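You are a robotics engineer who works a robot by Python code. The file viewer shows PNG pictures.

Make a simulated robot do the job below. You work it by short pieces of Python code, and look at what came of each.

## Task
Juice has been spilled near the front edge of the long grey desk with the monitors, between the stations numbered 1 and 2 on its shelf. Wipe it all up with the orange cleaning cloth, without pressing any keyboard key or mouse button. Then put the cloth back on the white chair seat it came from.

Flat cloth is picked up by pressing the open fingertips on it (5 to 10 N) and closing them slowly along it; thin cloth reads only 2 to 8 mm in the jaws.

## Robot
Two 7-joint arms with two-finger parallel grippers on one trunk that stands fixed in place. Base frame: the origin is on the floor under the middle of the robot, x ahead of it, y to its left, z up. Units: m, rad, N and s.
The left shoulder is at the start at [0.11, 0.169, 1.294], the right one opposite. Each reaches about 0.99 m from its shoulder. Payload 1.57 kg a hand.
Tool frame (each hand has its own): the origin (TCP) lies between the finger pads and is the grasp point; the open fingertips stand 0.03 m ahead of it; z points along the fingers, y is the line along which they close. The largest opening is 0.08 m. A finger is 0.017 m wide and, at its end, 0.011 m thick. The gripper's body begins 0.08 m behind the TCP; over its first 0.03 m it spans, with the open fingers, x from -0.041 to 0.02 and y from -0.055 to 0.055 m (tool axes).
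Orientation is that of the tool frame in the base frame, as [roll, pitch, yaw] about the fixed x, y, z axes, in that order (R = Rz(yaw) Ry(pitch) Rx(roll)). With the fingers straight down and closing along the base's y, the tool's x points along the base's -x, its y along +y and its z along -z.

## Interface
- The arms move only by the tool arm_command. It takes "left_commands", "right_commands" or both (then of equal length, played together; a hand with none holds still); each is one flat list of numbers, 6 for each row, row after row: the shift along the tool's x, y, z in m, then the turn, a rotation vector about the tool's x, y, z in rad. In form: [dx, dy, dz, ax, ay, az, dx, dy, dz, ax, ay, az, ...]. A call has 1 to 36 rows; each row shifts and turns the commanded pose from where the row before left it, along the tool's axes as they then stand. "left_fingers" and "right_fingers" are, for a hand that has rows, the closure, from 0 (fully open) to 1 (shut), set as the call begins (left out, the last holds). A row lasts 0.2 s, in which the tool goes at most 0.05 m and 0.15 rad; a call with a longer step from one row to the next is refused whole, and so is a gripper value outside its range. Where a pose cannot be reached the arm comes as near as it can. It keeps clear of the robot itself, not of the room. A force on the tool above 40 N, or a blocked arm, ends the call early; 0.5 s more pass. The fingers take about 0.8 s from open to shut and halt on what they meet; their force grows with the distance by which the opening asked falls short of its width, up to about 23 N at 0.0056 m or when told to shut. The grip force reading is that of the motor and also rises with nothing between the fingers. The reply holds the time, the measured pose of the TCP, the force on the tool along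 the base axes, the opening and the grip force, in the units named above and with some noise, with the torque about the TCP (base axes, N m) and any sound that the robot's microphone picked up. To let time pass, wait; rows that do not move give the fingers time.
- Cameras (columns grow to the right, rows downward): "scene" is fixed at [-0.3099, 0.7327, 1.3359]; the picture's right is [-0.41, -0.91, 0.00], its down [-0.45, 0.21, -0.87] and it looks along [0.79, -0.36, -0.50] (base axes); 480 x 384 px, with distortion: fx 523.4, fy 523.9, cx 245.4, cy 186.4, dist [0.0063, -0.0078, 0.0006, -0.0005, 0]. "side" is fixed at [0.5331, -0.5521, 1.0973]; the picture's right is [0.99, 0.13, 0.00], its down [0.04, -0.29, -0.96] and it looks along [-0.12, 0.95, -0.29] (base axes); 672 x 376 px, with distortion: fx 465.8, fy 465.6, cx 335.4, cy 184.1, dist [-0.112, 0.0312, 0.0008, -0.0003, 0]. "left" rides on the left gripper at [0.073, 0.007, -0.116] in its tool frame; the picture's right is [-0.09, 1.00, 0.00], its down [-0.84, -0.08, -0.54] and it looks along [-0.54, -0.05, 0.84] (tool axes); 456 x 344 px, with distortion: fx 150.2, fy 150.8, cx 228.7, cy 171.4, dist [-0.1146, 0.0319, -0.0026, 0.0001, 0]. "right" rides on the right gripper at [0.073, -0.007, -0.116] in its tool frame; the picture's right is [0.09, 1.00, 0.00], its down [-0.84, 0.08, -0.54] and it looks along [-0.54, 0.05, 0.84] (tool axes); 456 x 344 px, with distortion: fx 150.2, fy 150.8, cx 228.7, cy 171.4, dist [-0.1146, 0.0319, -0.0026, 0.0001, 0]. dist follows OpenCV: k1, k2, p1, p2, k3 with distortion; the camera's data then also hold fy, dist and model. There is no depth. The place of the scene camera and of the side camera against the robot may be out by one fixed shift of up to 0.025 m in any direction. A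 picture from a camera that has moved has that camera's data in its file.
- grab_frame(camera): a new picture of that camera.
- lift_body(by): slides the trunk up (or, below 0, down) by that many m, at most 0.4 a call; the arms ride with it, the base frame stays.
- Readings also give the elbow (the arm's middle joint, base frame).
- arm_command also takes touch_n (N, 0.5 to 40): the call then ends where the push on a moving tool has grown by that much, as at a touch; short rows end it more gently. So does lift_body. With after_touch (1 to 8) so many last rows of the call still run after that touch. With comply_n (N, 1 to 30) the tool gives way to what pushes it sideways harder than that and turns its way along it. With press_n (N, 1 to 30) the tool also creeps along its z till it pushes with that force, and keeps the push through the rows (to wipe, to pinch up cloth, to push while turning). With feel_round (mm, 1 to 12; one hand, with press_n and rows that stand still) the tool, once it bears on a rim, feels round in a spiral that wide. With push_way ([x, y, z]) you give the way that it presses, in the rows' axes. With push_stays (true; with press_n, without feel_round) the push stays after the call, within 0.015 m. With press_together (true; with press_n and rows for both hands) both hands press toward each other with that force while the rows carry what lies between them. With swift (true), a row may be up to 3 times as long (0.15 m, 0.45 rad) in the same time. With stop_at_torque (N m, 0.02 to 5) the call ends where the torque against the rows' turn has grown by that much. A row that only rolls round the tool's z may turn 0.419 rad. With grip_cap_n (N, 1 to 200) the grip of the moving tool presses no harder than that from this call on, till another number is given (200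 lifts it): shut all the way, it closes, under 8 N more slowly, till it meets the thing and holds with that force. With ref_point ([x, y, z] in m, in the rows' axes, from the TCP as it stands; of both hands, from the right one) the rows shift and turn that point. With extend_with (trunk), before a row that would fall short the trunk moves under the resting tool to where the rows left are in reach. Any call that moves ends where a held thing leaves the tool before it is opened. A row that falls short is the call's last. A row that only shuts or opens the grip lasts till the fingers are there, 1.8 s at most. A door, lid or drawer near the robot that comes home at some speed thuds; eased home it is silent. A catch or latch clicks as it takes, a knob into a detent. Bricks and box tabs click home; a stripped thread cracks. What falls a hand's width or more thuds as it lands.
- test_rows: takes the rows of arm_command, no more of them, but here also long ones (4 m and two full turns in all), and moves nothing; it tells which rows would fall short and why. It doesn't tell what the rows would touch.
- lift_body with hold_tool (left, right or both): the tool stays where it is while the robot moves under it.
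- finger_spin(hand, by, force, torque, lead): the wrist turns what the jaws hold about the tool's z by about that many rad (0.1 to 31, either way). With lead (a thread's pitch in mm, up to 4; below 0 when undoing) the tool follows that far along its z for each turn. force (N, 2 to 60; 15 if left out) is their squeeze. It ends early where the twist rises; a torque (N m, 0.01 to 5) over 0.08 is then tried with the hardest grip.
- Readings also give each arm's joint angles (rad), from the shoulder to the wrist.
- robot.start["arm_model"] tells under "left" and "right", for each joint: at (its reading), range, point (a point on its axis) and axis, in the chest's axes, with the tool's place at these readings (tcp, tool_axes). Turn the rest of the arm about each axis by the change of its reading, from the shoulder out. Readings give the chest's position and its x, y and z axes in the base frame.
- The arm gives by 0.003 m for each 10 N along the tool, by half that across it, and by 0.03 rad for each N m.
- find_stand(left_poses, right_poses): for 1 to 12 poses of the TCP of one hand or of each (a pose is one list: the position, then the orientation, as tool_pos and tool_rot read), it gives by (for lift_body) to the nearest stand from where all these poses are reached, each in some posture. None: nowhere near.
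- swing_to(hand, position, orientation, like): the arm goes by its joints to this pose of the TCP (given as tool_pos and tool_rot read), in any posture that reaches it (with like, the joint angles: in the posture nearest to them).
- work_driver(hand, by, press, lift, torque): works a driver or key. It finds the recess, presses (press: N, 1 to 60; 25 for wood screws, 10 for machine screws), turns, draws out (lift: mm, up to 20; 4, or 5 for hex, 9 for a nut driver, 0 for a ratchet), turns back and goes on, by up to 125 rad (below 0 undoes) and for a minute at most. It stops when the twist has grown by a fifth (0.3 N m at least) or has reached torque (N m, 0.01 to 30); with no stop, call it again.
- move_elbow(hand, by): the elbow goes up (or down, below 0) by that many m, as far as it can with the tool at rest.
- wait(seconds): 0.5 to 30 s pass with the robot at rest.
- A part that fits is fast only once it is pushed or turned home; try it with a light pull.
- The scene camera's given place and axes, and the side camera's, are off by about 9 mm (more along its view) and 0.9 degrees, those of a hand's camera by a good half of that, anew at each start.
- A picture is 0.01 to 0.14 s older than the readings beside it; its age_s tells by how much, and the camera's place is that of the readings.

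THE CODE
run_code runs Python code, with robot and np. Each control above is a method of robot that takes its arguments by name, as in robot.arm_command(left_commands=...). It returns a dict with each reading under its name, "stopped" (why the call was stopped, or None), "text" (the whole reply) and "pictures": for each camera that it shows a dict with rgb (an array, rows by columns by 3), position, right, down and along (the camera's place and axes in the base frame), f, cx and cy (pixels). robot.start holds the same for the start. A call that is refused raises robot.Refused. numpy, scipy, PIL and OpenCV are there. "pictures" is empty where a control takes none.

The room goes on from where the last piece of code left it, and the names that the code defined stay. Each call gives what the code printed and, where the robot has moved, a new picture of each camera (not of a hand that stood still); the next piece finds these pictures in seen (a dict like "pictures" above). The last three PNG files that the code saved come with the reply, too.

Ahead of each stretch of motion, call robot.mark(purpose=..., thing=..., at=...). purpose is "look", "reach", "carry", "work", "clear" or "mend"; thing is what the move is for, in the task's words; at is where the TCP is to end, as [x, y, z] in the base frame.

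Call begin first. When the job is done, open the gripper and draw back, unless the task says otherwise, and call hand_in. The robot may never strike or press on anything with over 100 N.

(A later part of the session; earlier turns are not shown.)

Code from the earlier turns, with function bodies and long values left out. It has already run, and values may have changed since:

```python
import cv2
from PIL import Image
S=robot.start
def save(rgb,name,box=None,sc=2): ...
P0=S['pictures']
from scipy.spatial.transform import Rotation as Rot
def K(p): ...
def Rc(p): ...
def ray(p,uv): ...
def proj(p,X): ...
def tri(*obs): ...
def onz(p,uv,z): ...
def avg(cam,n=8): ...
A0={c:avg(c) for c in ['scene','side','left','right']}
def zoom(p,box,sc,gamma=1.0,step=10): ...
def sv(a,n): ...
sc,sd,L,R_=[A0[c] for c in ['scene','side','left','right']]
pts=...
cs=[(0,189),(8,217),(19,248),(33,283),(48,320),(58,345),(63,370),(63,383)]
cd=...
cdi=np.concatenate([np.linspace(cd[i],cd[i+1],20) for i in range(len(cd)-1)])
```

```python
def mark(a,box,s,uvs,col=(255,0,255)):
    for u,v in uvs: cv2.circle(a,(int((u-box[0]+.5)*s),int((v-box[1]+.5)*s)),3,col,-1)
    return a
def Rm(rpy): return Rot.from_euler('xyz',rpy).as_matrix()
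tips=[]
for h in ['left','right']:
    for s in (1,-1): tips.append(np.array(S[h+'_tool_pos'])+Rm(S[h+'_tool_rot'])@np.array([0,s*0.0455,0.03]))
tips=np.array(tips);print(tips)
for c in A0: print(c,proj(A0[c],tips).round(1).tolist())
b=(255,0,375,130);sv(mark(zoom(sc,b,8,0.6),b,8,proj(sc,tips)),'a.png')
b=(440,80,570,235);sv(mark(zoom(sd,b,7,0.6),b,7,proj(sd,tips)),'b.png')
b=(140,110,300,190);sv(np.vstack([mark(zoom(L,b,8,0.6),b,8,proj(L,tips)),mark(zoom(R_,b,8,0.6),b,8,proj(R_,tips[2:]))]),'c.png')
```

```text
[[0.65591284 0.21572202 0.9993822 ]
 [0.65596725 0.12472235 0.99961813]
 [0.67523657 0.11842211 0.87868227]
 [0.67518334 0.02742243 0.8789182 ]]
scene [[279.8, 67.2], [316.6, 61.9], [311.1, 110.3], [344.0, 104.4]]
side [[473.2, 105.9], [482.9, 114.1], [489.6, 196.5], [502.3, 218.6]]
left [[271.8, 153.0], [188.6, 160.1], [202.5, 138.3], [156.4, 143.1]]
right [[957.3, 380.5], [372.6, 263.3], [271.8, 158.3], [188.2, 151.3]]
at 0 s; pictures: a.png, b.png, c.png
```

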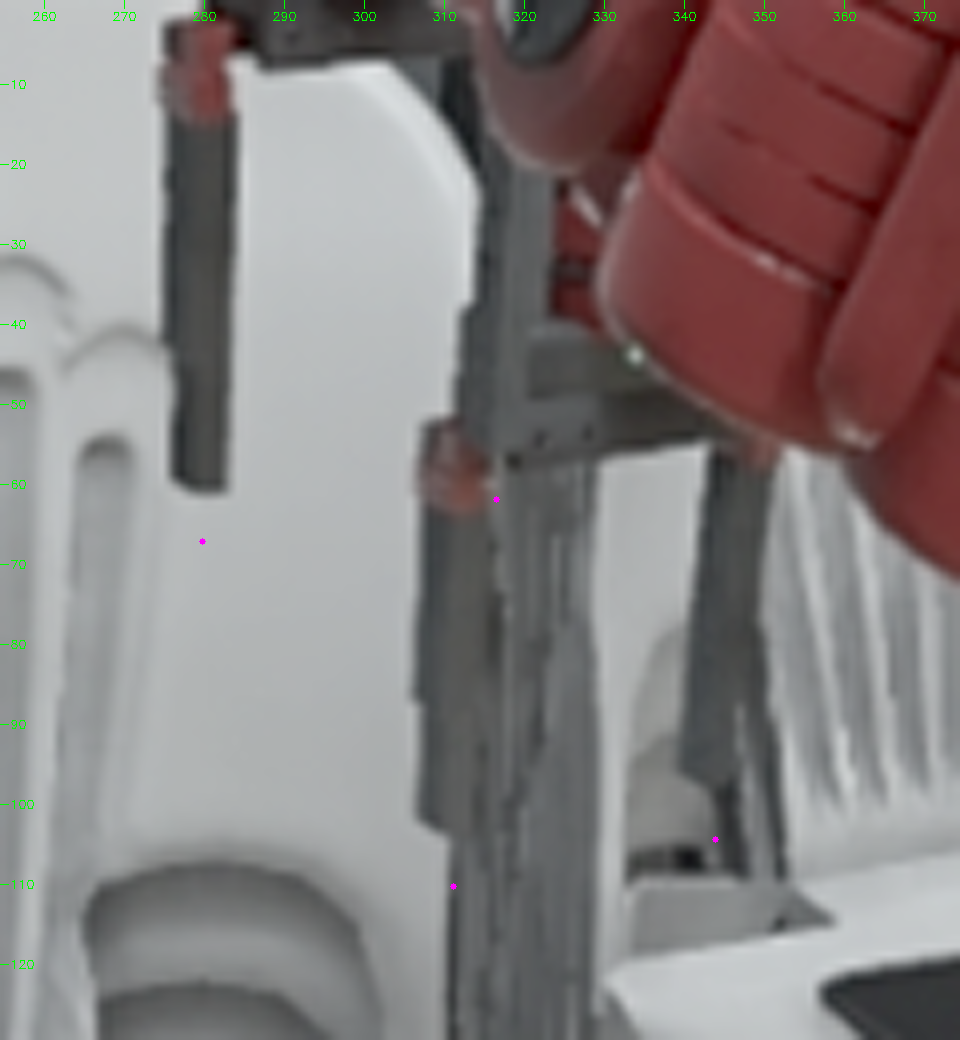

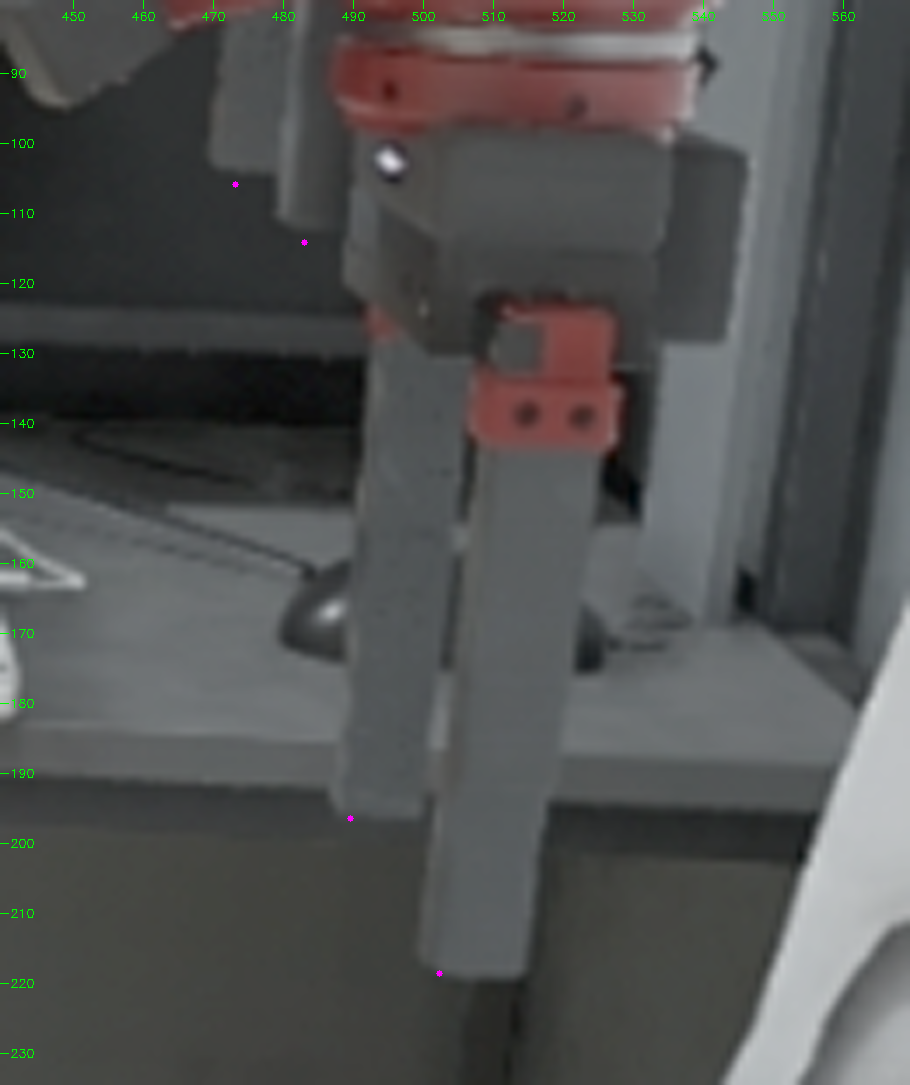

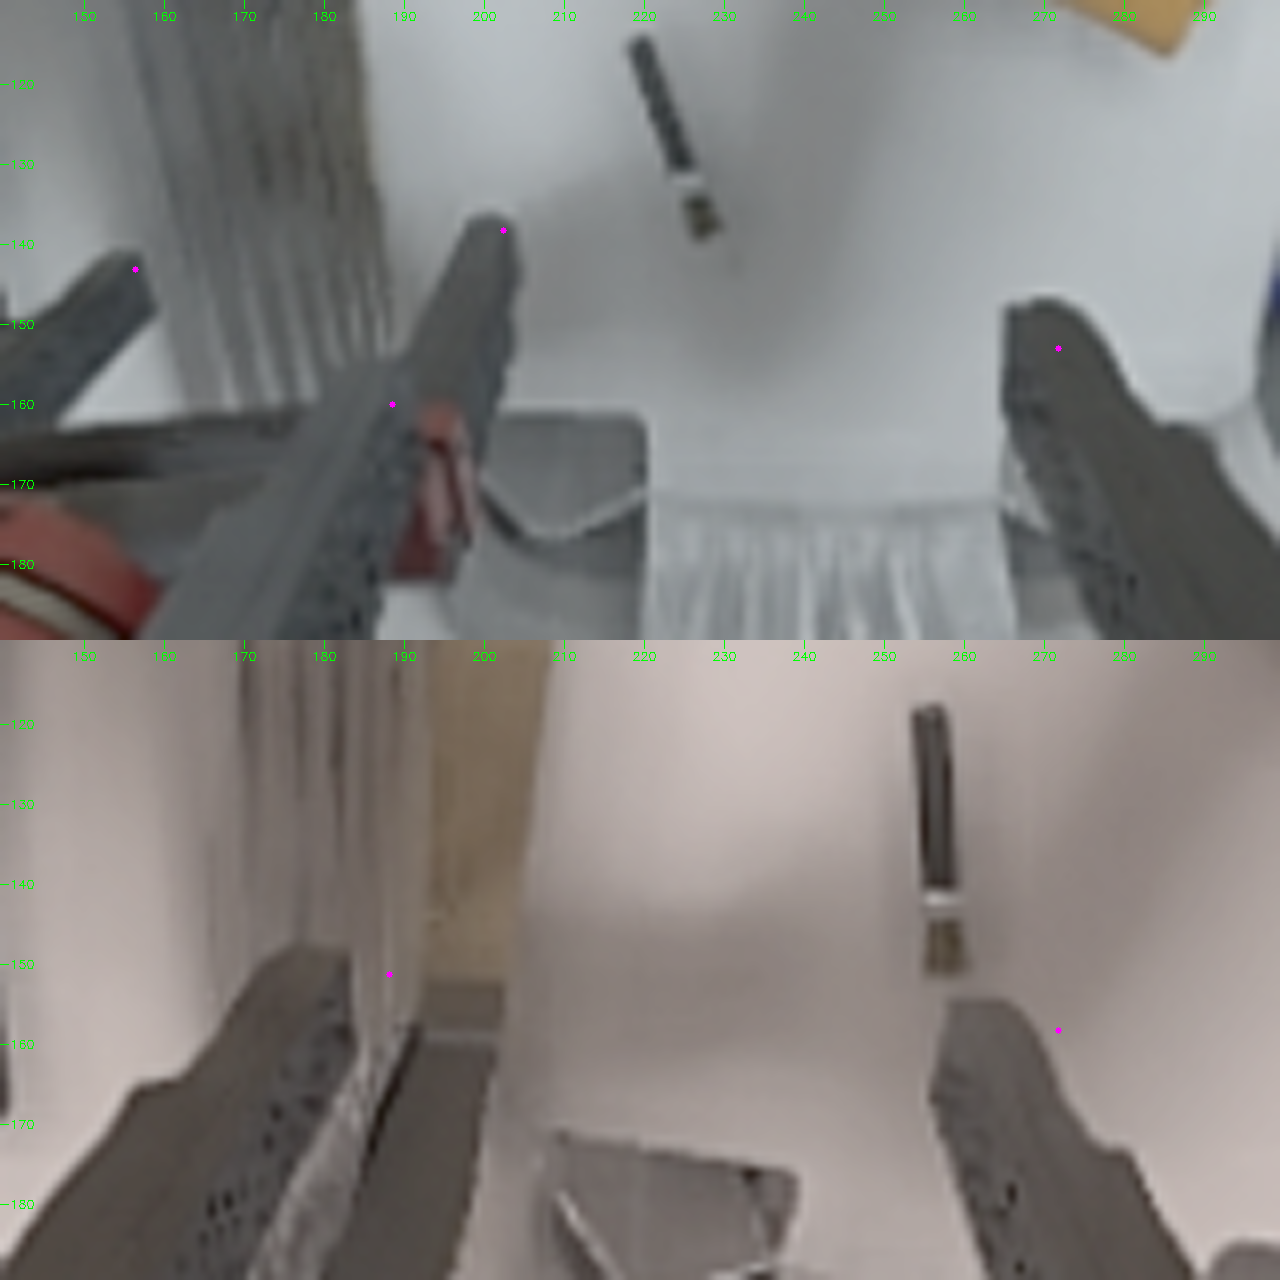

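```python
from scipy.optimize import least_squares
cams=['scene','side','left','right']
known=[('scene',0,(279.5,59.8)),('scene',2,(310,102.8)),('scene',3,(343,97)),
('side',0,(475.2,104)),('side',1,(485.3,112)),('side',2,(493.6,195.3)),('side',3,(507,218.2)),
('left',0,(270.5,152.8)),('left',1,(187.5,160)),('left',2,(201.2,139.2)),('left',3,(155.5,144)),
('right',2,(262.5,160.3)),('right',3,(178.5,153.3))]
nm={id(sc):'scene',id(sd):'side',id(L):'left',id(R_):'right'}
ties={k:[(nm[id(p)],uv) for p,uv in v] for k,v in pts.items()}
ties['ferrule']=[('scene',(280.7,168.7)),('side',(507.5,300)),('left',(225.6,132.3)),('right',(257.2,142.3))]
ties['brushend']=[('scene',(298,177.7)),('side',(473,302)),('left',(219.2,114.2)),('right',(255.6,117.8))]
ties['spill']=[('scene',(109.5,344)),('side',(297,166))]
ties['kb']=[('scene',(130.3,218.5)),('side',(400.5,177)),('left',(420.5,44))]
ties['deskcorner']=[('scene',(87,140)),('left',(345,194))]
def adj(p,x):
    q=dict(p);R=Rot.from_rotvec(x[3:6]).as_matrix()
    q['position']=p['position']+x[:3]
    for k in('right','down','along'):q[k]=R@p[k]
    return q
names=list(ties)
X0=np.array([tri(*[(A0[c],uv) for c,uv in ties[k]])[0] for k in names])
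def res(x):
    C={c:adj(A0[c],x[6*i:6*i+6]) for i,c in enumerate(cams)};X=x[24:].reshape(-1,3);r=[]
    for c,i,uv in known:r+=list((proj(C[c],tips[i])[0]-uv)/0.8)
    for j,k in enumerate(names):
        for c,uv in ties[k]:r+=list((proj(C[c],X[j])[0]-uv)/(2.0 if 'back' in k or k in('kb','deskcorner') else 0.8))
    for i,c in enumerate(cams):
        r+=list(x[6*i:6*i+3]/(0.012 if i<2 else 0.004))+list(x[6*i+3:6*i+6]/(0.011 if i<2 else 0.008))
    return np.array(r)
o=least_squares(res,np.r_[np.zeros(24),X0.ravel()])
print(o.cost,o.x[:24].reshape(4,6).round(4))
for k,X in zip(names,o.x[24:].reshape(-1,3)):print(k,X.round(4))
CX={c:o.x[6*i:6*i+6] for i,c in enumerate(cams)}
C={c:adj(A0[c],CX[c]) for c in cams}
def topview(p,x0,x1,y0,y1,z,res=0.0005,gamma=0.8):
    # up = +x, left = +y
    xs=np.arange(x1,x0,-res);ys=np.arange(y1,y0,-res)
    G=np.stack(list(np.meshgrid(xs,ys,indexing='ij'))+[np.full((len(xs),len(ys)),z)],-1)
    uv=proj(p,G.reshape(-1,3)).reshape(len(xs),len(ys),2).astype(np.float32)
    a=cv2.remap(p['rgb'],uv[...,0],uv[...,1],cv2.INTER_CUBIC);a=(255*(a/255.)**gamma).astype(np.uint8)
    for x in np.arange(np.ceil(x0/.05)*.05,x1,.05):
        i=int((x1-x)/res);a[i:i+1,::4]=(0,255,0);cv2.putText(a,'x%.2f'%x,(0,i-2),0,.4,(0,255,0),1)
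    for y in np.arange(np.ceil(y0/.05)*.05,y1,.05):
        j=int((y1-y)/res);a[::4,j:j+1]=(0,255,0);cv2.putText(a,'y%.2f'%y,(j+2,12),0,.4,(0,255,0),1)
    return a
sv(np.hstack([topview(C[c],0.46,0.8,0.1,0.48,0.695) for c in ('left','scene')]),'a.png')
```

```text
15.790904630607582 [[ 0.0059  0.0057  0.0006  0.0037  0.0152 -0.0078]
 [-0.0085  0.0108  0.0006 -0.0084 -0.0041 -0.0081]
 [ 0.0006 -0.0002  0.0023  0.0075  0.0096  0.0059]
 [-0.0024  0.0084 -0.0002  0.0108  0.004   0.0005]]
cloth tip left [0.6097 0.4115 0.6849]
cloth back-left [0.689  0.3357 0.6996]
cloth back-right [0.628  0.2321 0.6928]
cloth front-right [0.5202 0.2966 0.6924]
cloth front-left [0.545  0.3687 0.7011]
cloth top corner [0.5779 0.3634 0.7011]
ferrule [0.7295 0.1572 0.683 ]
brushend [0.6705 0.1422 0.6848]
spill [0.2645 0.6912 0.7507]
kb [0.551  0.5864 0.7614]
deskcorner [0.9837 0.5944 0.7408]
at 0 s; pictures: a.png
```

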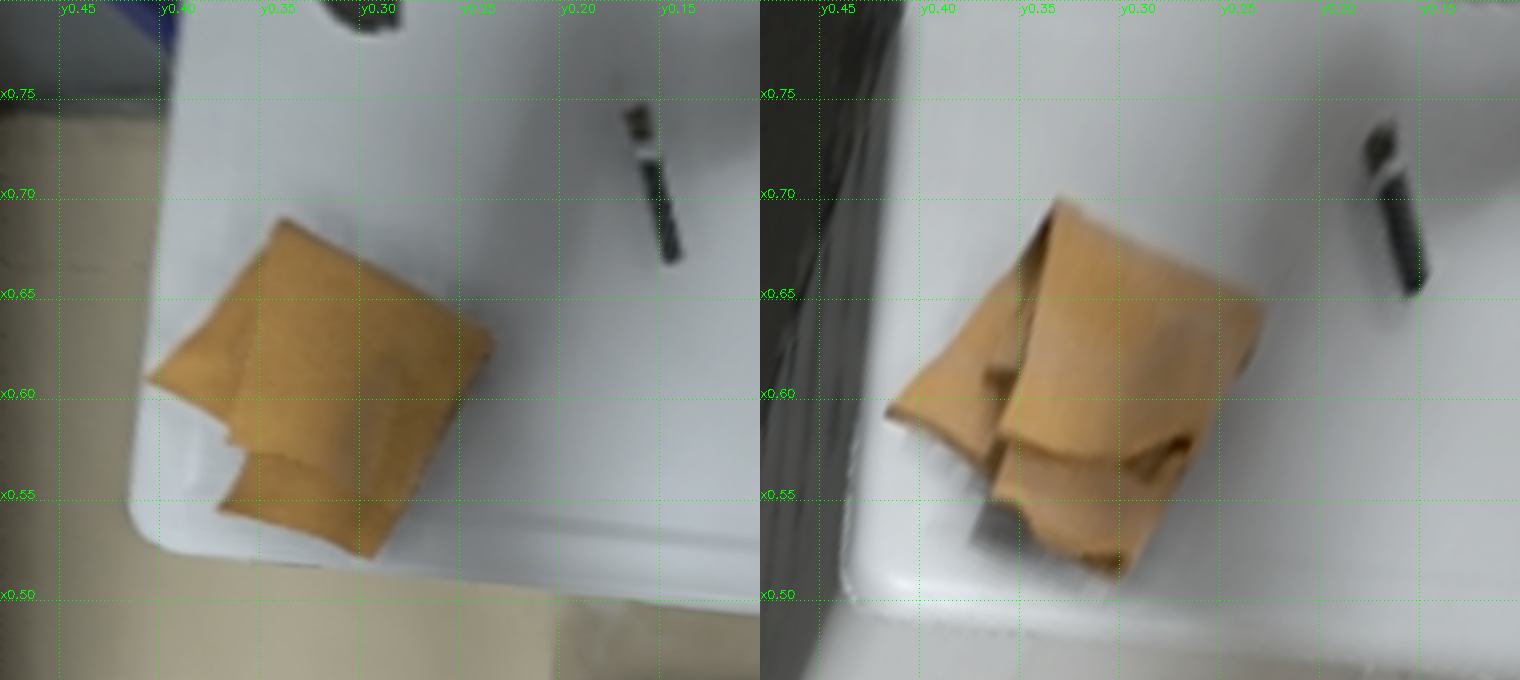

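```python
RD=np.diag([-1.,1,-1])
def ori(yaw,tilt=0):
    # yaw deg from the start heading; tilt deg: fingers lean forward (away from camera side)
    return Rot.from_euler('z',yaw,degrees=True).as_matrix()@Rot.from_euler('y',-tilt,degrees=True).as_matrix()@RD
def rpy(R): return Rot.from_matrix(R).as_euler('xyz').tolist()
st={'r':S}
def pose():
    r=st['r'];return np.array(r['left_tool_pos']),Rm(r['left_tool_rot'])
def rows_from(p,R,seq):
    out=[]
    for p1,R1 in seq:
        out+=list(R.T@(p1-p))+list(Rot.from_matrix(R.T@R1).as_rotvec());p,R=p1,R1
    return [float(v) for v in out]
def bez(cp,t):
    cp=np.array(cp,float)
    while len(cp)>1: cp=cp[:-1]*(1-t)+cp[1:]*t
    return cp[0]
def curve(p0,R0,cps,R1,n,r0=0,r1=1):
    cp=[p0]+[np.array(c,float) for c in cps];T=np.linspace(0,1,300);B=np.array([bez(cp,t) for t in T])
    s=np.r_[0,np.cumsum(np.linalg.norm(np.diff(B,axis=0),axis=1))];s=s/max(s[-1],1e-9)
    w=np.minimum(1,np.minimum(np.arange(n)+.7,n-np.arange(n)-.3)/2.5);f=np.cumsum(w)/w.sum()
    rv=Rot.from_matrix(R0.T@R1).as_rotvec()
    return [(bez(cp,np.interp(a,s,T)),R0@Rot.from_rotvec(rv*np.clip((a-r0)/(r1-r0),0,1)).as_matrix()) for a in f]
def show(r):
    print({k:r[k] for k in ['t','stopped','left_tool_pos','left_tool_rot','left_ft_force','left_ft_torque','left_finger_gap','left_gripper_force','left_joint angles','left_elbow','right_tool_pos','chest position'] if k in r})
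def go(seq,**kw):
    p,R=pose();r=robot.arm_command(left_commands=rows_from(p,R,seq),**kw);st['r']=r;print(r['text']);return r
print(ori(90,12).round(3))
G=np.array([0.612,0.310]);RG=ori(60)
p,R=pose()
seq1=curve(p,R,[(0.62,0.30,0.98),(G[0],G[1],0.90),(G[0],G[1],0.775)],RG,13,0.03,0.9)
print(robot.test_rows(left_commands=rows_from(p,R,seq1))['text'])
seq=seq1+[(np.r_[G,0.71],RG),(np.r_[G,0.92],RG),(np.array([0.4,0.52,0.95]),ori(80,6)),(np.array([0.34,0.68,0.9]),ori(90,12)),(np.array([0.34,0.68,0.78]),ori(90,12)),(np.array([0.2,0.68,0.78]),ori(90,12)),(np.array([0.2,0.64,0.78]),ori(90,12))]
print(robot.test_rows(left_commands=rows_from(p,R,seq))['text'])
print(robot.find_stand(left_poses=[list(map(float,a))+rpy(b) for a,b in seq[-8:]]))
```

```text
[[-0.    -1.     0.   ]
 [-0.978  0.     0.208]
 [-0.208  0.    -0.978]]
left hand would fall short: row 5, 6, 7, 8, 9, 10, 11, 13 (row 5: joint 3, 6 at its end (1 is at the shoulder); short by 0.009 m and 0.017 rad; another posture of the arm reaches the last pose; with extend_with the robot looks for a place from which the rows are in reach)
left hand would fall short: row 5, 6, 7, 8, 9, 10, 11, 12, 13, 14, 15, 16, 17, 18, 19, 20 (row 5: joint 3, 6 at its end (1 is at the shoulder); short by 0.009 m and 0.017 rad; another posture of the arm reaches the last pose; with extend_with the robot looks for a place from which the rows are in reach)
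{'stopped': None, 'text': 'by: None', 'by': None, 'pictures': {}}
at 0 s; pictures: scene, side
```

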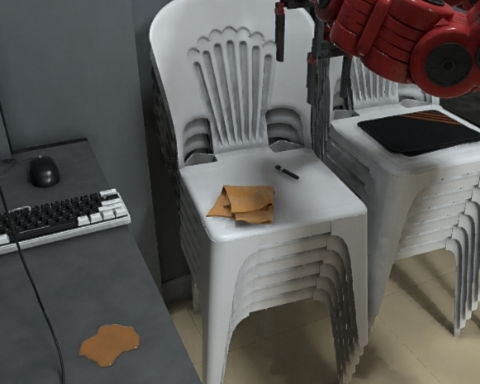

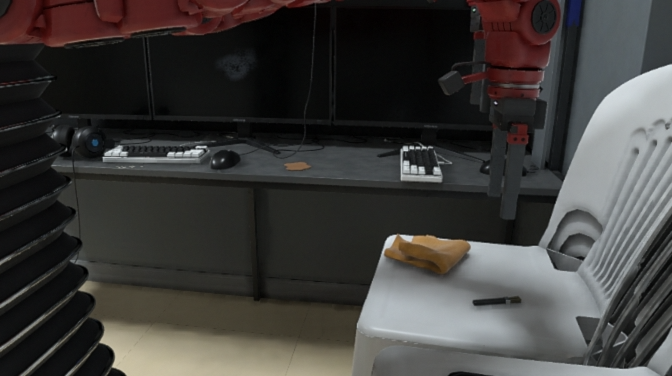

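```python
AM=S['arm_model']
def fk(q,h='left',cp=None,full=False):
    m=AM[h];R=np.eye(3);t=np.zeros(3);P=[]
    for i in range(7):
        a=np.array(m['axis'][i]);c=np.array(m['point'][i]);P.append(R@c+t)
        Ri=cv2.Rodrigues(a*(q[i]-m['at'][i]))[0]
        t=t+R@(c-Ri@c);R=R@Ri
    p=R@np.array(m['tcp'])+t;Rt=R@np.array(m['tool_axes']).T
    Cp=np.array(S['chest position']) if cp is None else cp;Ca=np.array(S['chest axes']).T
    if full:return Cp+Ca@p,Ca@Rt,np.array(P)@Ca.T+Cp
    return Cp+Ca@p,Ca@Rt
q0=np.array(S['left_joint angles']);print(fk(q0,full=True))
rg=np.array(AM['left']['range'])
def ik(p,R,qi,dz=0,w=0.002,h='left'):
    cp=np.array(S['chest position'])+[0,0,dz]
    def f(q):
        a,b=fk(q,h,cp);return np.r_[a-p,0.2*cv2.Rodrigues(b.T@R)[0].ravel(),w*(q-qi)*gear]
    o=least_squares(f,np.clip(qi,rg[:,0]+1e-3,rg[:,1]-1e-3),bounds=(rg[:,0],rg[:,1]),max_nfev=60)
    return o.x,np.linalg.norm(o.fun[:6])
gear=np.array([1,3,2,4,1,3,1])
rng=np.random.default_rng(0)
for nme,(p,R) in {'grasp':(np.r_[G,0.71],RG),'desk':(np.array([0.265,0.68,0.78]),ori(90,12)),'desk0':(np.array([0.265,0.68,0.78]),ori(90,0))}.items():
    print(nme,robot.find_stand(left_poses=[list(map(float,p))+rpy(R)])['text'])
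    for k in range(10):
        qi=q0 if k==0 else rng.uniform(rg[:,0],rg[:,1])
        q,e=ik(p,R,qi);print('  ',q.round(2),round(e,4),fk(q,full=True)[2][3].round(2))
```

```text
(array([0.64979946, 0.16888833, 1.03179086]), array([[-1.0000211 ,  0.00108688,  0.00202308],
       [ 0.00108424,  0.99999845,  0.00182028],
       [-0.00202059,  0.0018267 , -1.00002033]]), array([[0.10923501, 0.16924778, 1.29489611],
       [0.16859974, 0.23564396, 1.14643326],
       [0.25776944, 0.29214984, 1.18164995],
       [0.46914275, 0.2332278 , 1.24775999],
       [0.51653434, 0.21610989, 1.27553292],
       [0.64933288, 0.16842602, 1.24679526],
       [0.64950037, 0.16859916, 1.18679394]]))
grasp by: -0.1
   [ 0.89  0.37 -0.42  0.02 -0.35 -0.44  1.02] 0.0001 [0.47 0.31 1.06]
   [ 0.98  0.3  -0.35 -0.13  2.44  0.22 -1.89] 0.0002 [0.44 0.35 1.  ]
   [ 0.05  0.25  0.16  0.06 -2.86  0.34 -2.52] 0.0002 [0.44 0.23 0.93]
   [-0.05  0.26  0.22  0.02 -2.76  0.32 -2.59] 0.0001 [0.44 0.22 0.95]
   [ 2.14 -0.4  -0.48  0.22  1.25  0.09  3.  ] 0.1053 [0.36 0.19 1.03]
   [ 0.17  0.43  0.02 -0.29 -2.18  0.02  3.  ] 0.0223 [0.53 0.22 1.08]
   [ 0.01  0.25  0.19  0.05 -2.82  0.33 -2.54] 0.0002 [0.44 0.23 0.94]
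   [ 0.05  0.25  0.16  0.06 -2.86  0.34 -2.52] 0.0002 [0.44 0.23 0.93]
   [ 0.8   0.22 -0.41  0.28 -0.65 -0.63  0.61] 0.0002 [0.44 0.23 0.96]
   [ 0.14  0.42  0.09 -0.28 -2.79  0.05 -2.75] 0.0003 [0.52 0.24 1.08]
desk by: 0.0
   [ 1.96  0.47 -0.53 -0.09 -0.31 -0.33  0.81] 0.0001 [0.2  0.54 1.14]
   [ 1.84  0.48 -0.28 -0.3   2.    0.05 -1.74] 0.0001 [0.15 0.58 1.13]
   [ 2.13  0.02 -0.54  0.23  2.12  0.34  3.  ] 0.0473 [0.23 0.4  0.94]
   [ 2.13  0.02 -0.54  0.23  2.12  0.34  3.  ] 0.0473 [0.23 0.4  0.94]
   [ 0.89  0.23  0.43  0.37  0.69 -0.67  0.54] 0.0001 [0.17 0.47 0.97]
   [ 2.13  0.02 -0.54  0.23  2.12  0.34  3.  ] 0.0473 [0.23 0.4  0.94]
   [ 2.24  0.3  -0.52 -0.13  2.11  0.24 -2.11] 0.0 [0.11 0.53 1.03]
   [ 1.84  0.48 -0.28 -0.3   2.    0.05 -1.74] 0.0002 [0.15 0.58 1.13]
   [ 2.13  0.02 -0.54  0.23  2.12  0.34  3.  ] 0.0473 [0.23 0.4  0.94]
   [-2.46 -0.42 -0.24  0.1   0.09  0.18 -2.77] 0.0468 [0.18 0.4  1.02]
desk0 by: 0.0
   [ 1.85  0.47 -0.4  -0.04 -0.13 -0.43  0.55] 0.0001 [0.19 0.56 1.13]
   [ 2.09  0.33 -0.46 -0.11  2.52  0.28 -2.39] 0.0003 [0.14 0.54 1.04]
   [ 1.7   0.25 -0.25  0.12  2.77  0.44 -2.82] 0.0001 [0.21 0.51 0.94]
   [ 0.99  0.28  0.22  0.09 -2.84  0.41 -3.  ] 0.0002 [0.24 0.49 0.96]
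   [ 1.2   0.49  0.1  -0.08  0.02 -0.38  0.16] 0.0 [0.25 0.57 1.15]
   [ 0.76  0.38  0.42  0.1   0.32 -0.56  0.05] 0.0001 [0.26 0.5  1.07]
   [ 0.87  0.3   0.4   0.26  0.53 -0.68  0.29] 0.0001 [0.21 0.5  1.  ]
   [ 1.18  0.61  0.11  0.65 -2.86 -0.68  3.  ] 0.3877 [0.24 0.55 1.26]
   [ 1.    0.28  0.22  0.09 -2.84  0.42 -3.  ] 0.0002 [0.24 0.49 0.96]
   [-2.46 -0.42 -0.25  0.09  0.19  0.22 -2.84] 0.0741 [0.17 0.4  1.02]
at 0 s; pictures: scene, side
```

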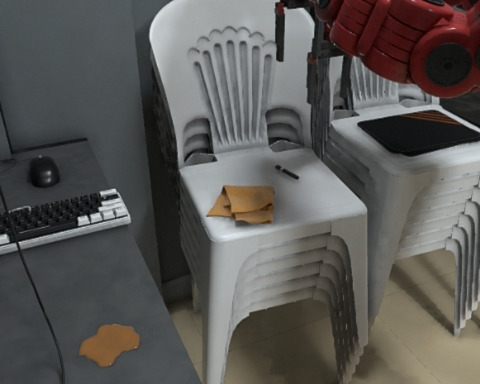

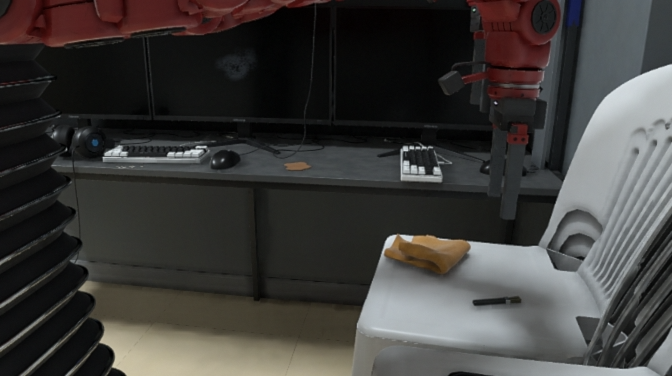

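```python
p,R=pose()
def track(seq,q,dz=0):
    for a,b in seq:
        q,e=ik(a,b,q,dz);print(a.round(3),q.round(2),round(e,4),fk(q,full=True)[2][3].round(2))
    return q
track(seq1,q0)
for nme,cps in {'straight':[(G[0],G[1],0.775)],'out':[(0.67,0.30,0.98),(0.63,0.31,0.88),(G[0],G[1],0.775)],'out2':[(0.70,0.30,0.98),(0.66,0.32,0.86),(G[0],G[1],0.775)]}.items():
  for yaw in (60,-30):
    s=curve(p,R,cps,ori(yaw),13,0.03,0.95)+[(np.r_[G,z],ori(yaw)) for z in (0.75,0.73,0.71,0.70)]
    print(nme,yaw,robot.test_rows(left_commands=rows_from(p,R,s))['text'])
for z in (0.85,0.8,0.775,0.75,0.73,0.71):
    print(z,[robot.find_stand(left_poses=[[0.612,0.31,z]+rpy(ori(y))])['by'] for y in (60,0,-30)])
```

```text
[0.654 0.178 1.027] [ 0.83  0.63 -0.51  0.08  0.32 -0.68  0.31] 0.0 [0.47 0.24 1.25]
[0.649 0.195 1.019] [ 0.89  0.63 -0.53  0.07  0.32 -0.67  0.35] 0.0 [0.47 0.25 1.25]
[0.642 0.221 1.005] [ 0.97  0.63 -0.55  0.07  0.32 -0.66  0.42] 0.0 [0.46 0.27 1.24]
[0.635 0.244 0.989] [ 1.04  0.63 -0.58  0.06  0.3  -0.64  0.49] 0.0 [0.45 0.28 1.24]
[0.628 0.265 0.969] [ 1.09  0.61 -0.59  0.05  0.26 -0.62  0.56] 0.0 [0.44 0.29 1.23]
[0.623 0.281 0.945] [ 1.12  0.6  -0.61  0.03  0.21 -0.59  0.64] 0.0 [0.44 0.3  1.22]
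[0.619 0.293 0.919] [ 1.14  0.57 -0.61  0.02  0.14 -0.57  0.72] 0.0 [0.44 0.31 1.2 ]
[0.616 0.302 0.891] [ 1.13  0.55 -0.6   0.01  0.06 -0.54  0.81] 0.0 [0.44 0.32 1.19]
[0.614 0.306 0.862] [ 1.11  0.52 -0.59 -0.   -0.02 -0.52  0.91] 0.0 [0.45 0.32 1.17]
[0.613 0.309 0.833] [ 1.09  0.49 -0.57 -0.01 -0.1  -0.5   1.01] 0.0 [0.45 0.32 1.15]
[0.612 0.31  0.803] [ 1.05  0.46 -0.54 -0.01 -0.18 -0.48  1.1 ] 0.0 [0.46 0.32 1.13]
[0.612 0.31  0.783] [ 1.02  0.44 -0.52 -0.01 -0.23 -0.46  1.09] 0.0 [0.46 0.32 1.12]
[0.612 0.31  0.775] [ 1.01  0.43 -0.51 -0.01 -0.24 -0.46  1.09] 0.0 [0.47 0.32 1.11]
straight 60 left hand would fall short: row 5, 6, 7, 8 (row 5: joint 3, 6 at its end (1 is at the shoulder); short by 0.008 m and 0.017 rad; another posture of the arm reaches the last pose; with extend_with the robot looks for a place from which the rows are in reach)
straight -30 left hand would fall short: row 5, 6, 7, 8, 9, 10, 11, 12, 13, 14 (row 5: joint 3, 6 at its end (1 is at the shoulder); short by 0.006 m and 0.017 rad; another posture of the arm reaches the last pose; with extend_with the robot looks for a place from which the rows are in reach)
out 60 every row is in reach
out -30 every row is in reach
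out2 60 every row is in reach
out2 -30 every row is in reach
0.85 [0.1, 0.1, 0.1]
0.8 [0.0, 0.0, 0.0]
0.775 [0.0, 0.0, 0.0]
0.75 [0.0, 0.0, 0.0]
0.73 [-0.1, -0.1, -0.1]
0.71 [-0.1, -0.1, -0.1]
at 0 s; pictures: scene, side
```

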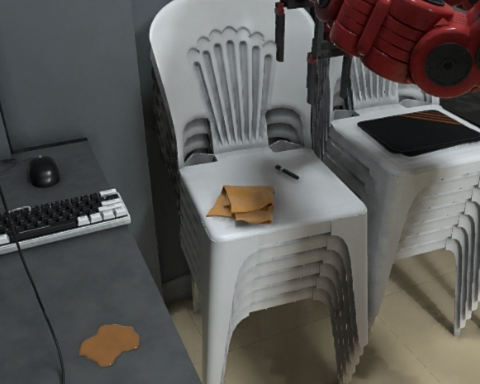

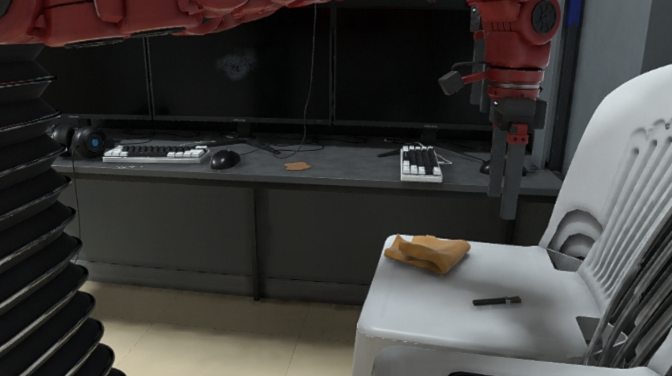

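```python
p,R=pose()
seq1=curve(p,R,[(0.67,0.30,0.98),(0.63,0.31,0.88),(G[0],G[1],0.765)],RG,13,0.03,0.95)
for tilt in (12,6):
    s2=[(np.r_[G,0.71],RG)]+curve(np.r_[G,0.71],RG,[(0.63,0.31,0.95),(0.55,0.52,0.95),(0.35,0.68,0.90)],ori(90,tilt),12,0.2,1)
    s3=[(np.array(a),ori(90,tilt)) for a in [(0.35,0.68,0.84),(0.35,0.68,0.78),(0.27,0.68,0.78),(0.2,0.68,0.78),(0.2,0.64,0.78),(0.33,0.64,0.78),(0.33,0.72,0.78),(0.2,0.72,0.78)]]
    print(robot.test_rows(left_commands=rows_from(p,R,seq1+s2+s3))['text'])
track(seq1+s2+s3,q0)
```

```text
left hand would fall short: row 18, 19, 20, 21, 22, 23, 24, 25, 26, 27, 28, 29, 30, 31, 32, 33 (row 18: joint 2, 3 at its end (1 is at the shoulder); short by 0.05 m and 0.052 rad; another posture of the arm reaches the last pose; with extend_with the robot looks for a place from which the rows are in reach)
left hand would fall short: row 18, 19, 20, 21, 22, 23, 24, 25, 26, 27, 28, 29, 30, 31, 32 (row 18: joint 2, 3 at its end (1 is at the shoulder); short by 0.05 m and 0.052 rad; another posture of the arm reaches the last pose; with extend_with the robot looks for a place from which the rows are in reach)
[0.657 0.178 1.026] [ 0.81  0.63 -0.49  0.08  0.3  -0.68  0.3 ] 0.0 [0.47 0.23 1.25]
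[0.658 0.197 1.018] [ 0.84  0.62 -0.5   0.08  0.28 -0.68  0.33] 0.0 [0.47 0.25 1.24]
[0.659 0.223 1.003] [ 0.88  0.61 -0.5   0.07  0.24 -0.66  0.38] 0.0 [0.47 0.26 1.23]
[0.658 0.246 0.984] [ 0.92  0.6  -0.51  0.07  0.2  -0.65  0.43] 0.0 [0.47 0.28 1.23]
[0.654 0.266 0.962] [ 0.95  0.58 -0.51  0.06  0.15 -0.63  0.5 ] 0.0 [0.47 0.29 1.21]
[0.649 0.282 0.937] [ 0.99  0.56 -0.53  0.05  0.1  -0.6   0.57] 0.0 [0.47 0.3  1.2 ]
[0.643 0.293 0.91 ] [ 1.02  0.54 -0.54  0.04  0.05 -0.58  0.65] 0.0 [0.46 0.31 1.19]
[0.636 0.301 0.881] [ 1.03  0.52 -0.54  0.03 -0.01 -0.55  0.75] 0.0 [0.46 0.31 1.17]
[0.629 0.306 0.852] [ 1.04  0.49 -0.55  0.01 -0.08 -0.53  0.84] 0.0 [0.46 0.31 1.16]
[0.623 0.309 0.823] [ 1.04  0.47 -0.54  0.   -0.15 -0.5   0.95] 0.0 [0.46 0.32 1.14]
[0.617 0.31  0.793] [ 1.03  0.44 -0.53 -0.   -0.22 -0.48  1.05] 0.0 [0.46 0.32 1.12]
[0.613 0.31  0.773] [ 1.01  0.42 -0.51 -0.   -0.26 -0.47  1.09] 0.0 [0.46 0.32 1.11]
[0.612 0.31  0.765] [ 1.01  0.41 -0.51 -0.   -0.28 -0.46  1.09] 0.0 [0.46 0.32 1.1 ]
[0.612 0.31  0.71 ] [ 0.9   0.37 -0.42  0.02 -0.36 -0.44  1.02] 0.0 [0.47 0.31 1.06]
[0.613 0.31  0.727] [ 0.93  0.38 -0.45  0.01 -0.34 -0.45  1.04] 0.0 [0.47 0.31 1.07]
[0.614 0.315 0.767] [ 1.    0.42 -0.5   0.   -0.28 -0.47  1.07] 0.0 [0.47 0.32 1.1 ]
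[0.611 0.332 0.825] [ 1.11  0.47 -0.56  0.   -0.14 -0.5   1.06] 0.0 [0.45 0.33 1.14]
[0.599 0.366 0.872] [ 1.23  0.52 -0.59  0.01 -0.01 -0.53  1.07] 0.0 [0.43 0.35 1.18]
[0.576 0.411 0.904] [ 1.36  0.56 -0.61  0.01  0.09 -0.55  1.05] 0.0 [0.4  0.38 1.2 ]
[0.547 0.461 0.921] [ 1.48  0.58 -0.62  0.01  0.14 -0.56  1.01] 0.0 [0.37 0.41 1.21]
[0.513 0.51  0.926] [ 1.59  0.59 -0.62  0.01  0.15 -0.55  0.96] 0.0 [0.35 0.44 1.21]
[0.476 0.557 0.925] [ 1.69  0.59 -0.61  0.01  0.14 -0.55  0.91] 0.0 [0.32 0.46 1.21]
[0.436 0.602 0.919] [ 1.76  0.58 -0.59  0.01  0.1  -0.54  0.86] 0.0 [0.29 0.48 1.21]
[0.393 0.643 0.91 ] [ 1.82  0.57 -0.56  0.    0.06 -0.53  0.81] 0.0 [0.26 0.51 1.2 ]
[0.363 0.67  0.903] [ 1.86  0.56 -0.54  0.    0.02 -0.52  0.77] 0.0 [0.24 0.52 1.2 ]
[0.35 0.68 0.9 ] [ 1.87  0.55 -0.53  0.    0.   -0.52  0.76] 0.0 [0.24 0.53 1.2 ]
[0.35 0.68 0.84] [ 1.81  0.49 -0.5  -0.   -0.15 -0.48  0.76] 0.0 [0.24 0.53 1.16]
[0.35 0.68 0.78] [ 1.74  0.44 -0.44  0.01 -0.28 -0.45  0.74] 0.0 [0.25 0.54 1.11]
[0.27 0.68 0.78] [ 1.98  0.45 -0.52 -0.04 -0.27 -0.41  0.69] 0.0 [0.19 0.55 1.13]
[0.2  0.68 0.78] [ 2.17  0.46 -0.56 -0.06 -0.25 -0.39  0.6 ] 0.0 [0.13 0.55 1.14]
[0.2  0.64 0.78] [ 2.22  0.48 -0.63 -0.11 -0.21 -0.33  0.71] 0.0 [0.14 0.53 1.15]
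[0.33 0.64 0.78] [ 1.86  0.46 -0.54 -0.06 -0.26 -0.39  0.87] 0.0 [0.24 0.53 1.14]
[0.33 0.72 0.78] [ 1.62  0.43 -0.3   0.04 -0.21 -0.48  0.56] 0.0001 [0.25 0.56 1.1 ]
[0.2  0.72 0.78] [ 1.99  0.46 -0.42 -0.03 -0.2  -0.41  0.45] 0.0 [0.15 0.57 1.13]
at 0 s; pictures: scene, side
```

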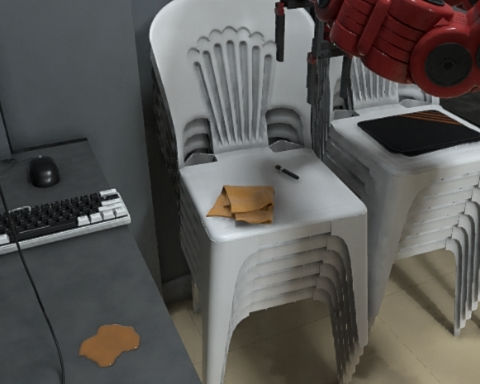

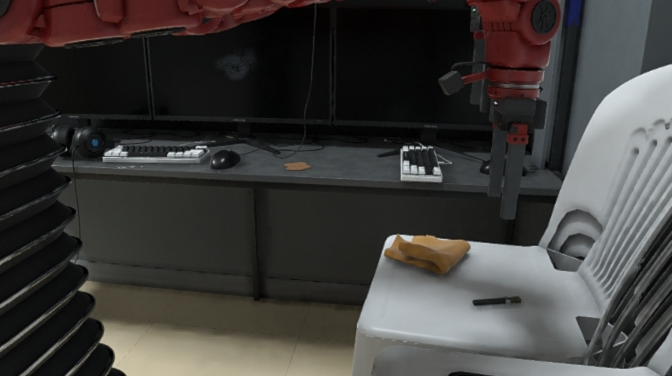

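```python
robot.mark(purpose='reach',thing='orange cleaning cloth',at=[0.612,0.310,0.715])
r=go(seq1,left_fingers=0.22)
print(fk(np.array(r['left_joint angles']),cp=np.array(r['chest position']))[0])
def hand(n=4):
    q=avg('left',n)
    # correction fixed in the camera frame
    Rr=Rc(q)@Rc(A0['left']).T
    return adj(q,np.r_[Rr@CX['left'][:3],Rr@CX['left'][3:]])
def fixed(c,n=4): return adj(avg(c,n),CX[c])
H1=hand()
sv(topview(H1,0.5,0.72,0.2,0.44,0.70,res=0.0003),'a.png')
sv(np.hstack([zoom(fixed('scene'),(185,120,305,245),6),zoom(fixed('side'),(372,165,492,290),6)]),'b.png')
```

```text
t: 3.8
left_tool_pos: [0.6089, 0.3089, 0.7652]
left_tool_rot: [3.139, 0.003, -2.092]
left_ft_force: [-0.4, -0.3, 0.4]
left_ft_torque: [0.01, 0.01, -0.02]
left_finger_gap: 0.062
left_gripper_force: 0.0
left_joint angles: [1.096, 0.599, -0.602, -0.145, 0.23, -0.36, 1.04]
left_elbow: [0.452, 0.3046, 1.1349]
right_tool_pos: [0.6752, 0.0733, 0.9089]
right_tool_rot: [-3.137, -0.005, 3.141]
right_ft_force: [0.2, 1.1, 0.4]
right_ft_torque: [0.0, 0.04, -0.02]
right_finger_gap: 0.0799
right_gripper_force: 0.1
right_joint angles: [-0.136, 0.564, -0.183, 0.014, 0.042, -0.579, 0.508]
right_elbow: [0.502, -0.0214, 1.1789]
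left joints allow a turn about the tool's z of: [4.014, -2.094]
trunk travel left (down, up): [-0.608, 0.282]
chest position: [0.0032, 0.0012, 1.2089]
chest axes: [[1.0, -0.0001, -0.0033], [0.0001, 1.0, -0.0011], [0.0033, 0.0011, 1.0]]
[0.55030361 0.30041624 0.84264036]
at 4 s; pictures: scene, left, side, a.png, b.png
```

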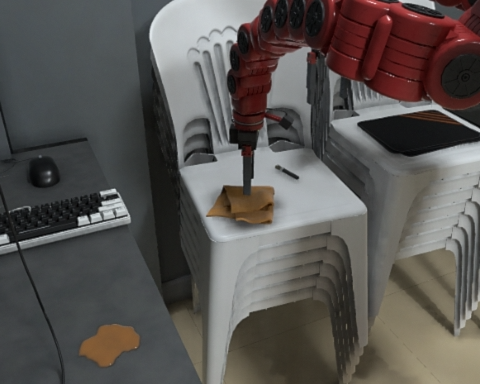

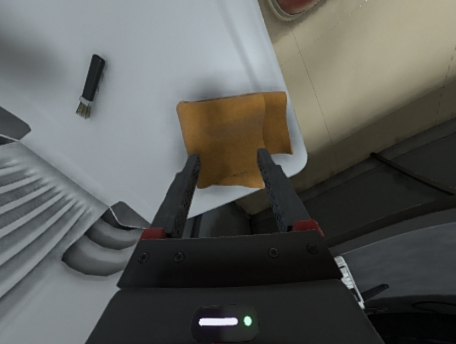

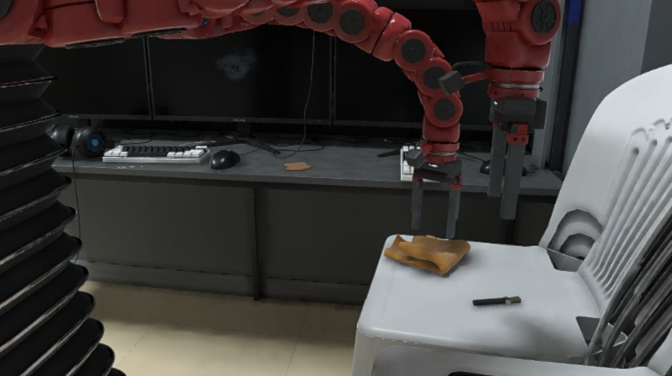

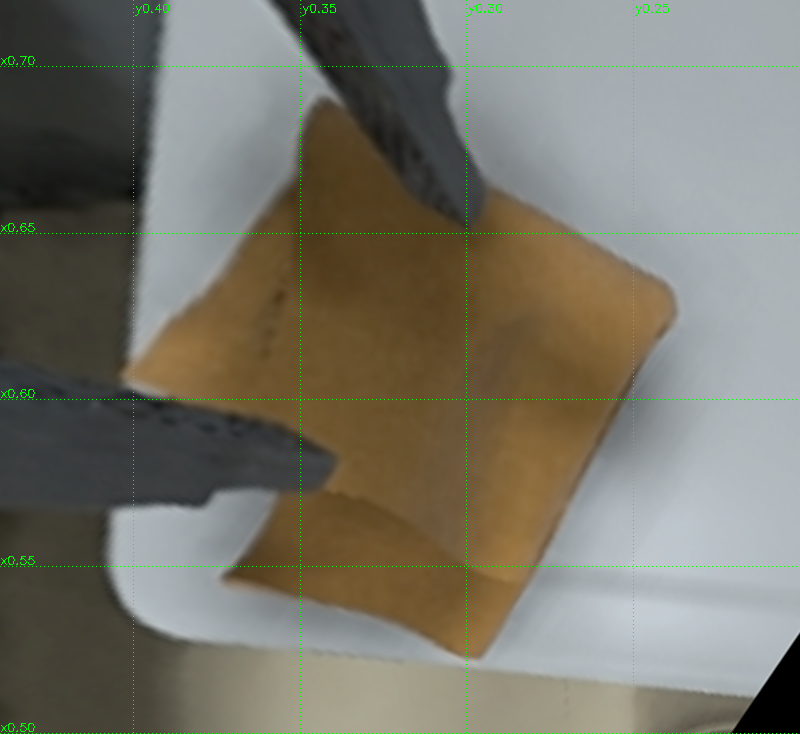

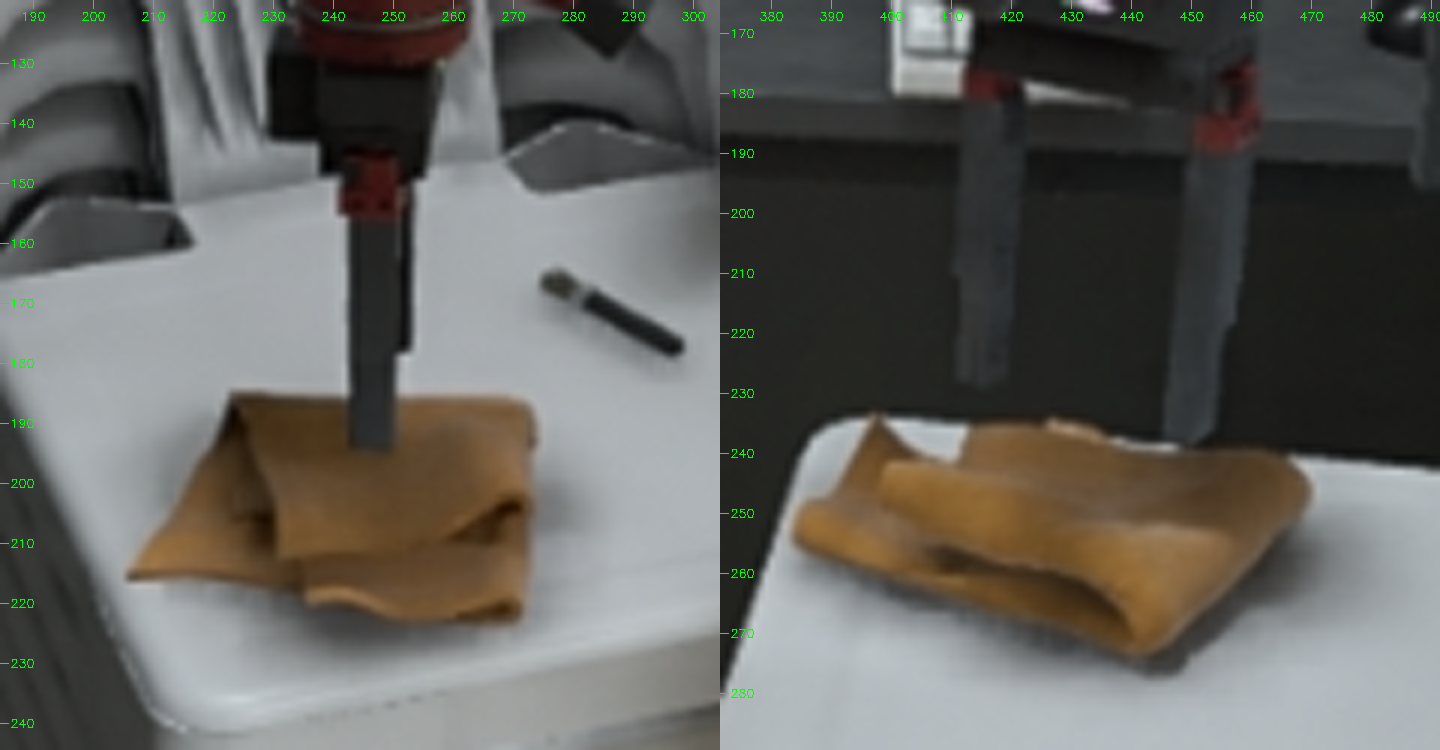

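```python
p,R=pose()
tgt=np.array([0.611,0.307,0.695])
s=[(p+(tgt-p)*a,RG) for a in np.linspace(0,1,15)[1:]]
print(robot.test_rows(left_commands=rows_from(p,R,s))['text'])
r=go(s,touch_n=4)
sv(np.hstack([zoom(fixed('scene'),(185,120,305,245),6),zoom(fixed('side'),(372,165,492,290),6)]),'b.png')
```

```text
every row is in reach
t: 6.6
left_tool_pos: [0.6118, 0.3083, 0.724]
left_tool_rot: [-3.134, 0.0, -2.101]
left_ft_force: [0.4, -0.4, 3.6]
left_ft_torque: [-0.01, -0.04, 0.01]
left_finger_gap: 0.062
left_gripper_force: 0.0
left_joint angles: [0.984, 0.559, -0.515, -0.162, 0.113, -0.323, 1.021]
left_elbow: [0.4611, 0.3055, 1.106]
right_tool_pos: [0.6751, 0.0733, 0.9088]
right_tool_rot: [-3.137, -0.005, 3.141]
right_ft_force: [0.6, 0.0, -0.8]
right_ft_torque: [-0.01, 0.02, 0.01]
right_finger_gap: 0.0799
right_gripper_force: 0.1
right_joint angles: [-0.138, 0.564, -0.183, 0.012, 0.042, -0.578, 0.506]
right_elbow: [0.502, -0.0214, 1.1789]
left joints allow a turn about the tool's z of: [4.014, -2.094]
trunk travel left (down, up): [-0.608, 0.282]
chest position: [0.0031, 0.0011, 1.2088]
chest axes: [[1.0, 0.0, -0.0032], [0.0, 1.0, -0.001], [0.0032, 0.001, 1.0]]
stopped in row 11 (left hand): the force on the tool changed by as much as was asked; the commanded pose now lies on the row's line, as far along as the tool got
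at 7 s; pictures: scene, left, side, b.png
```

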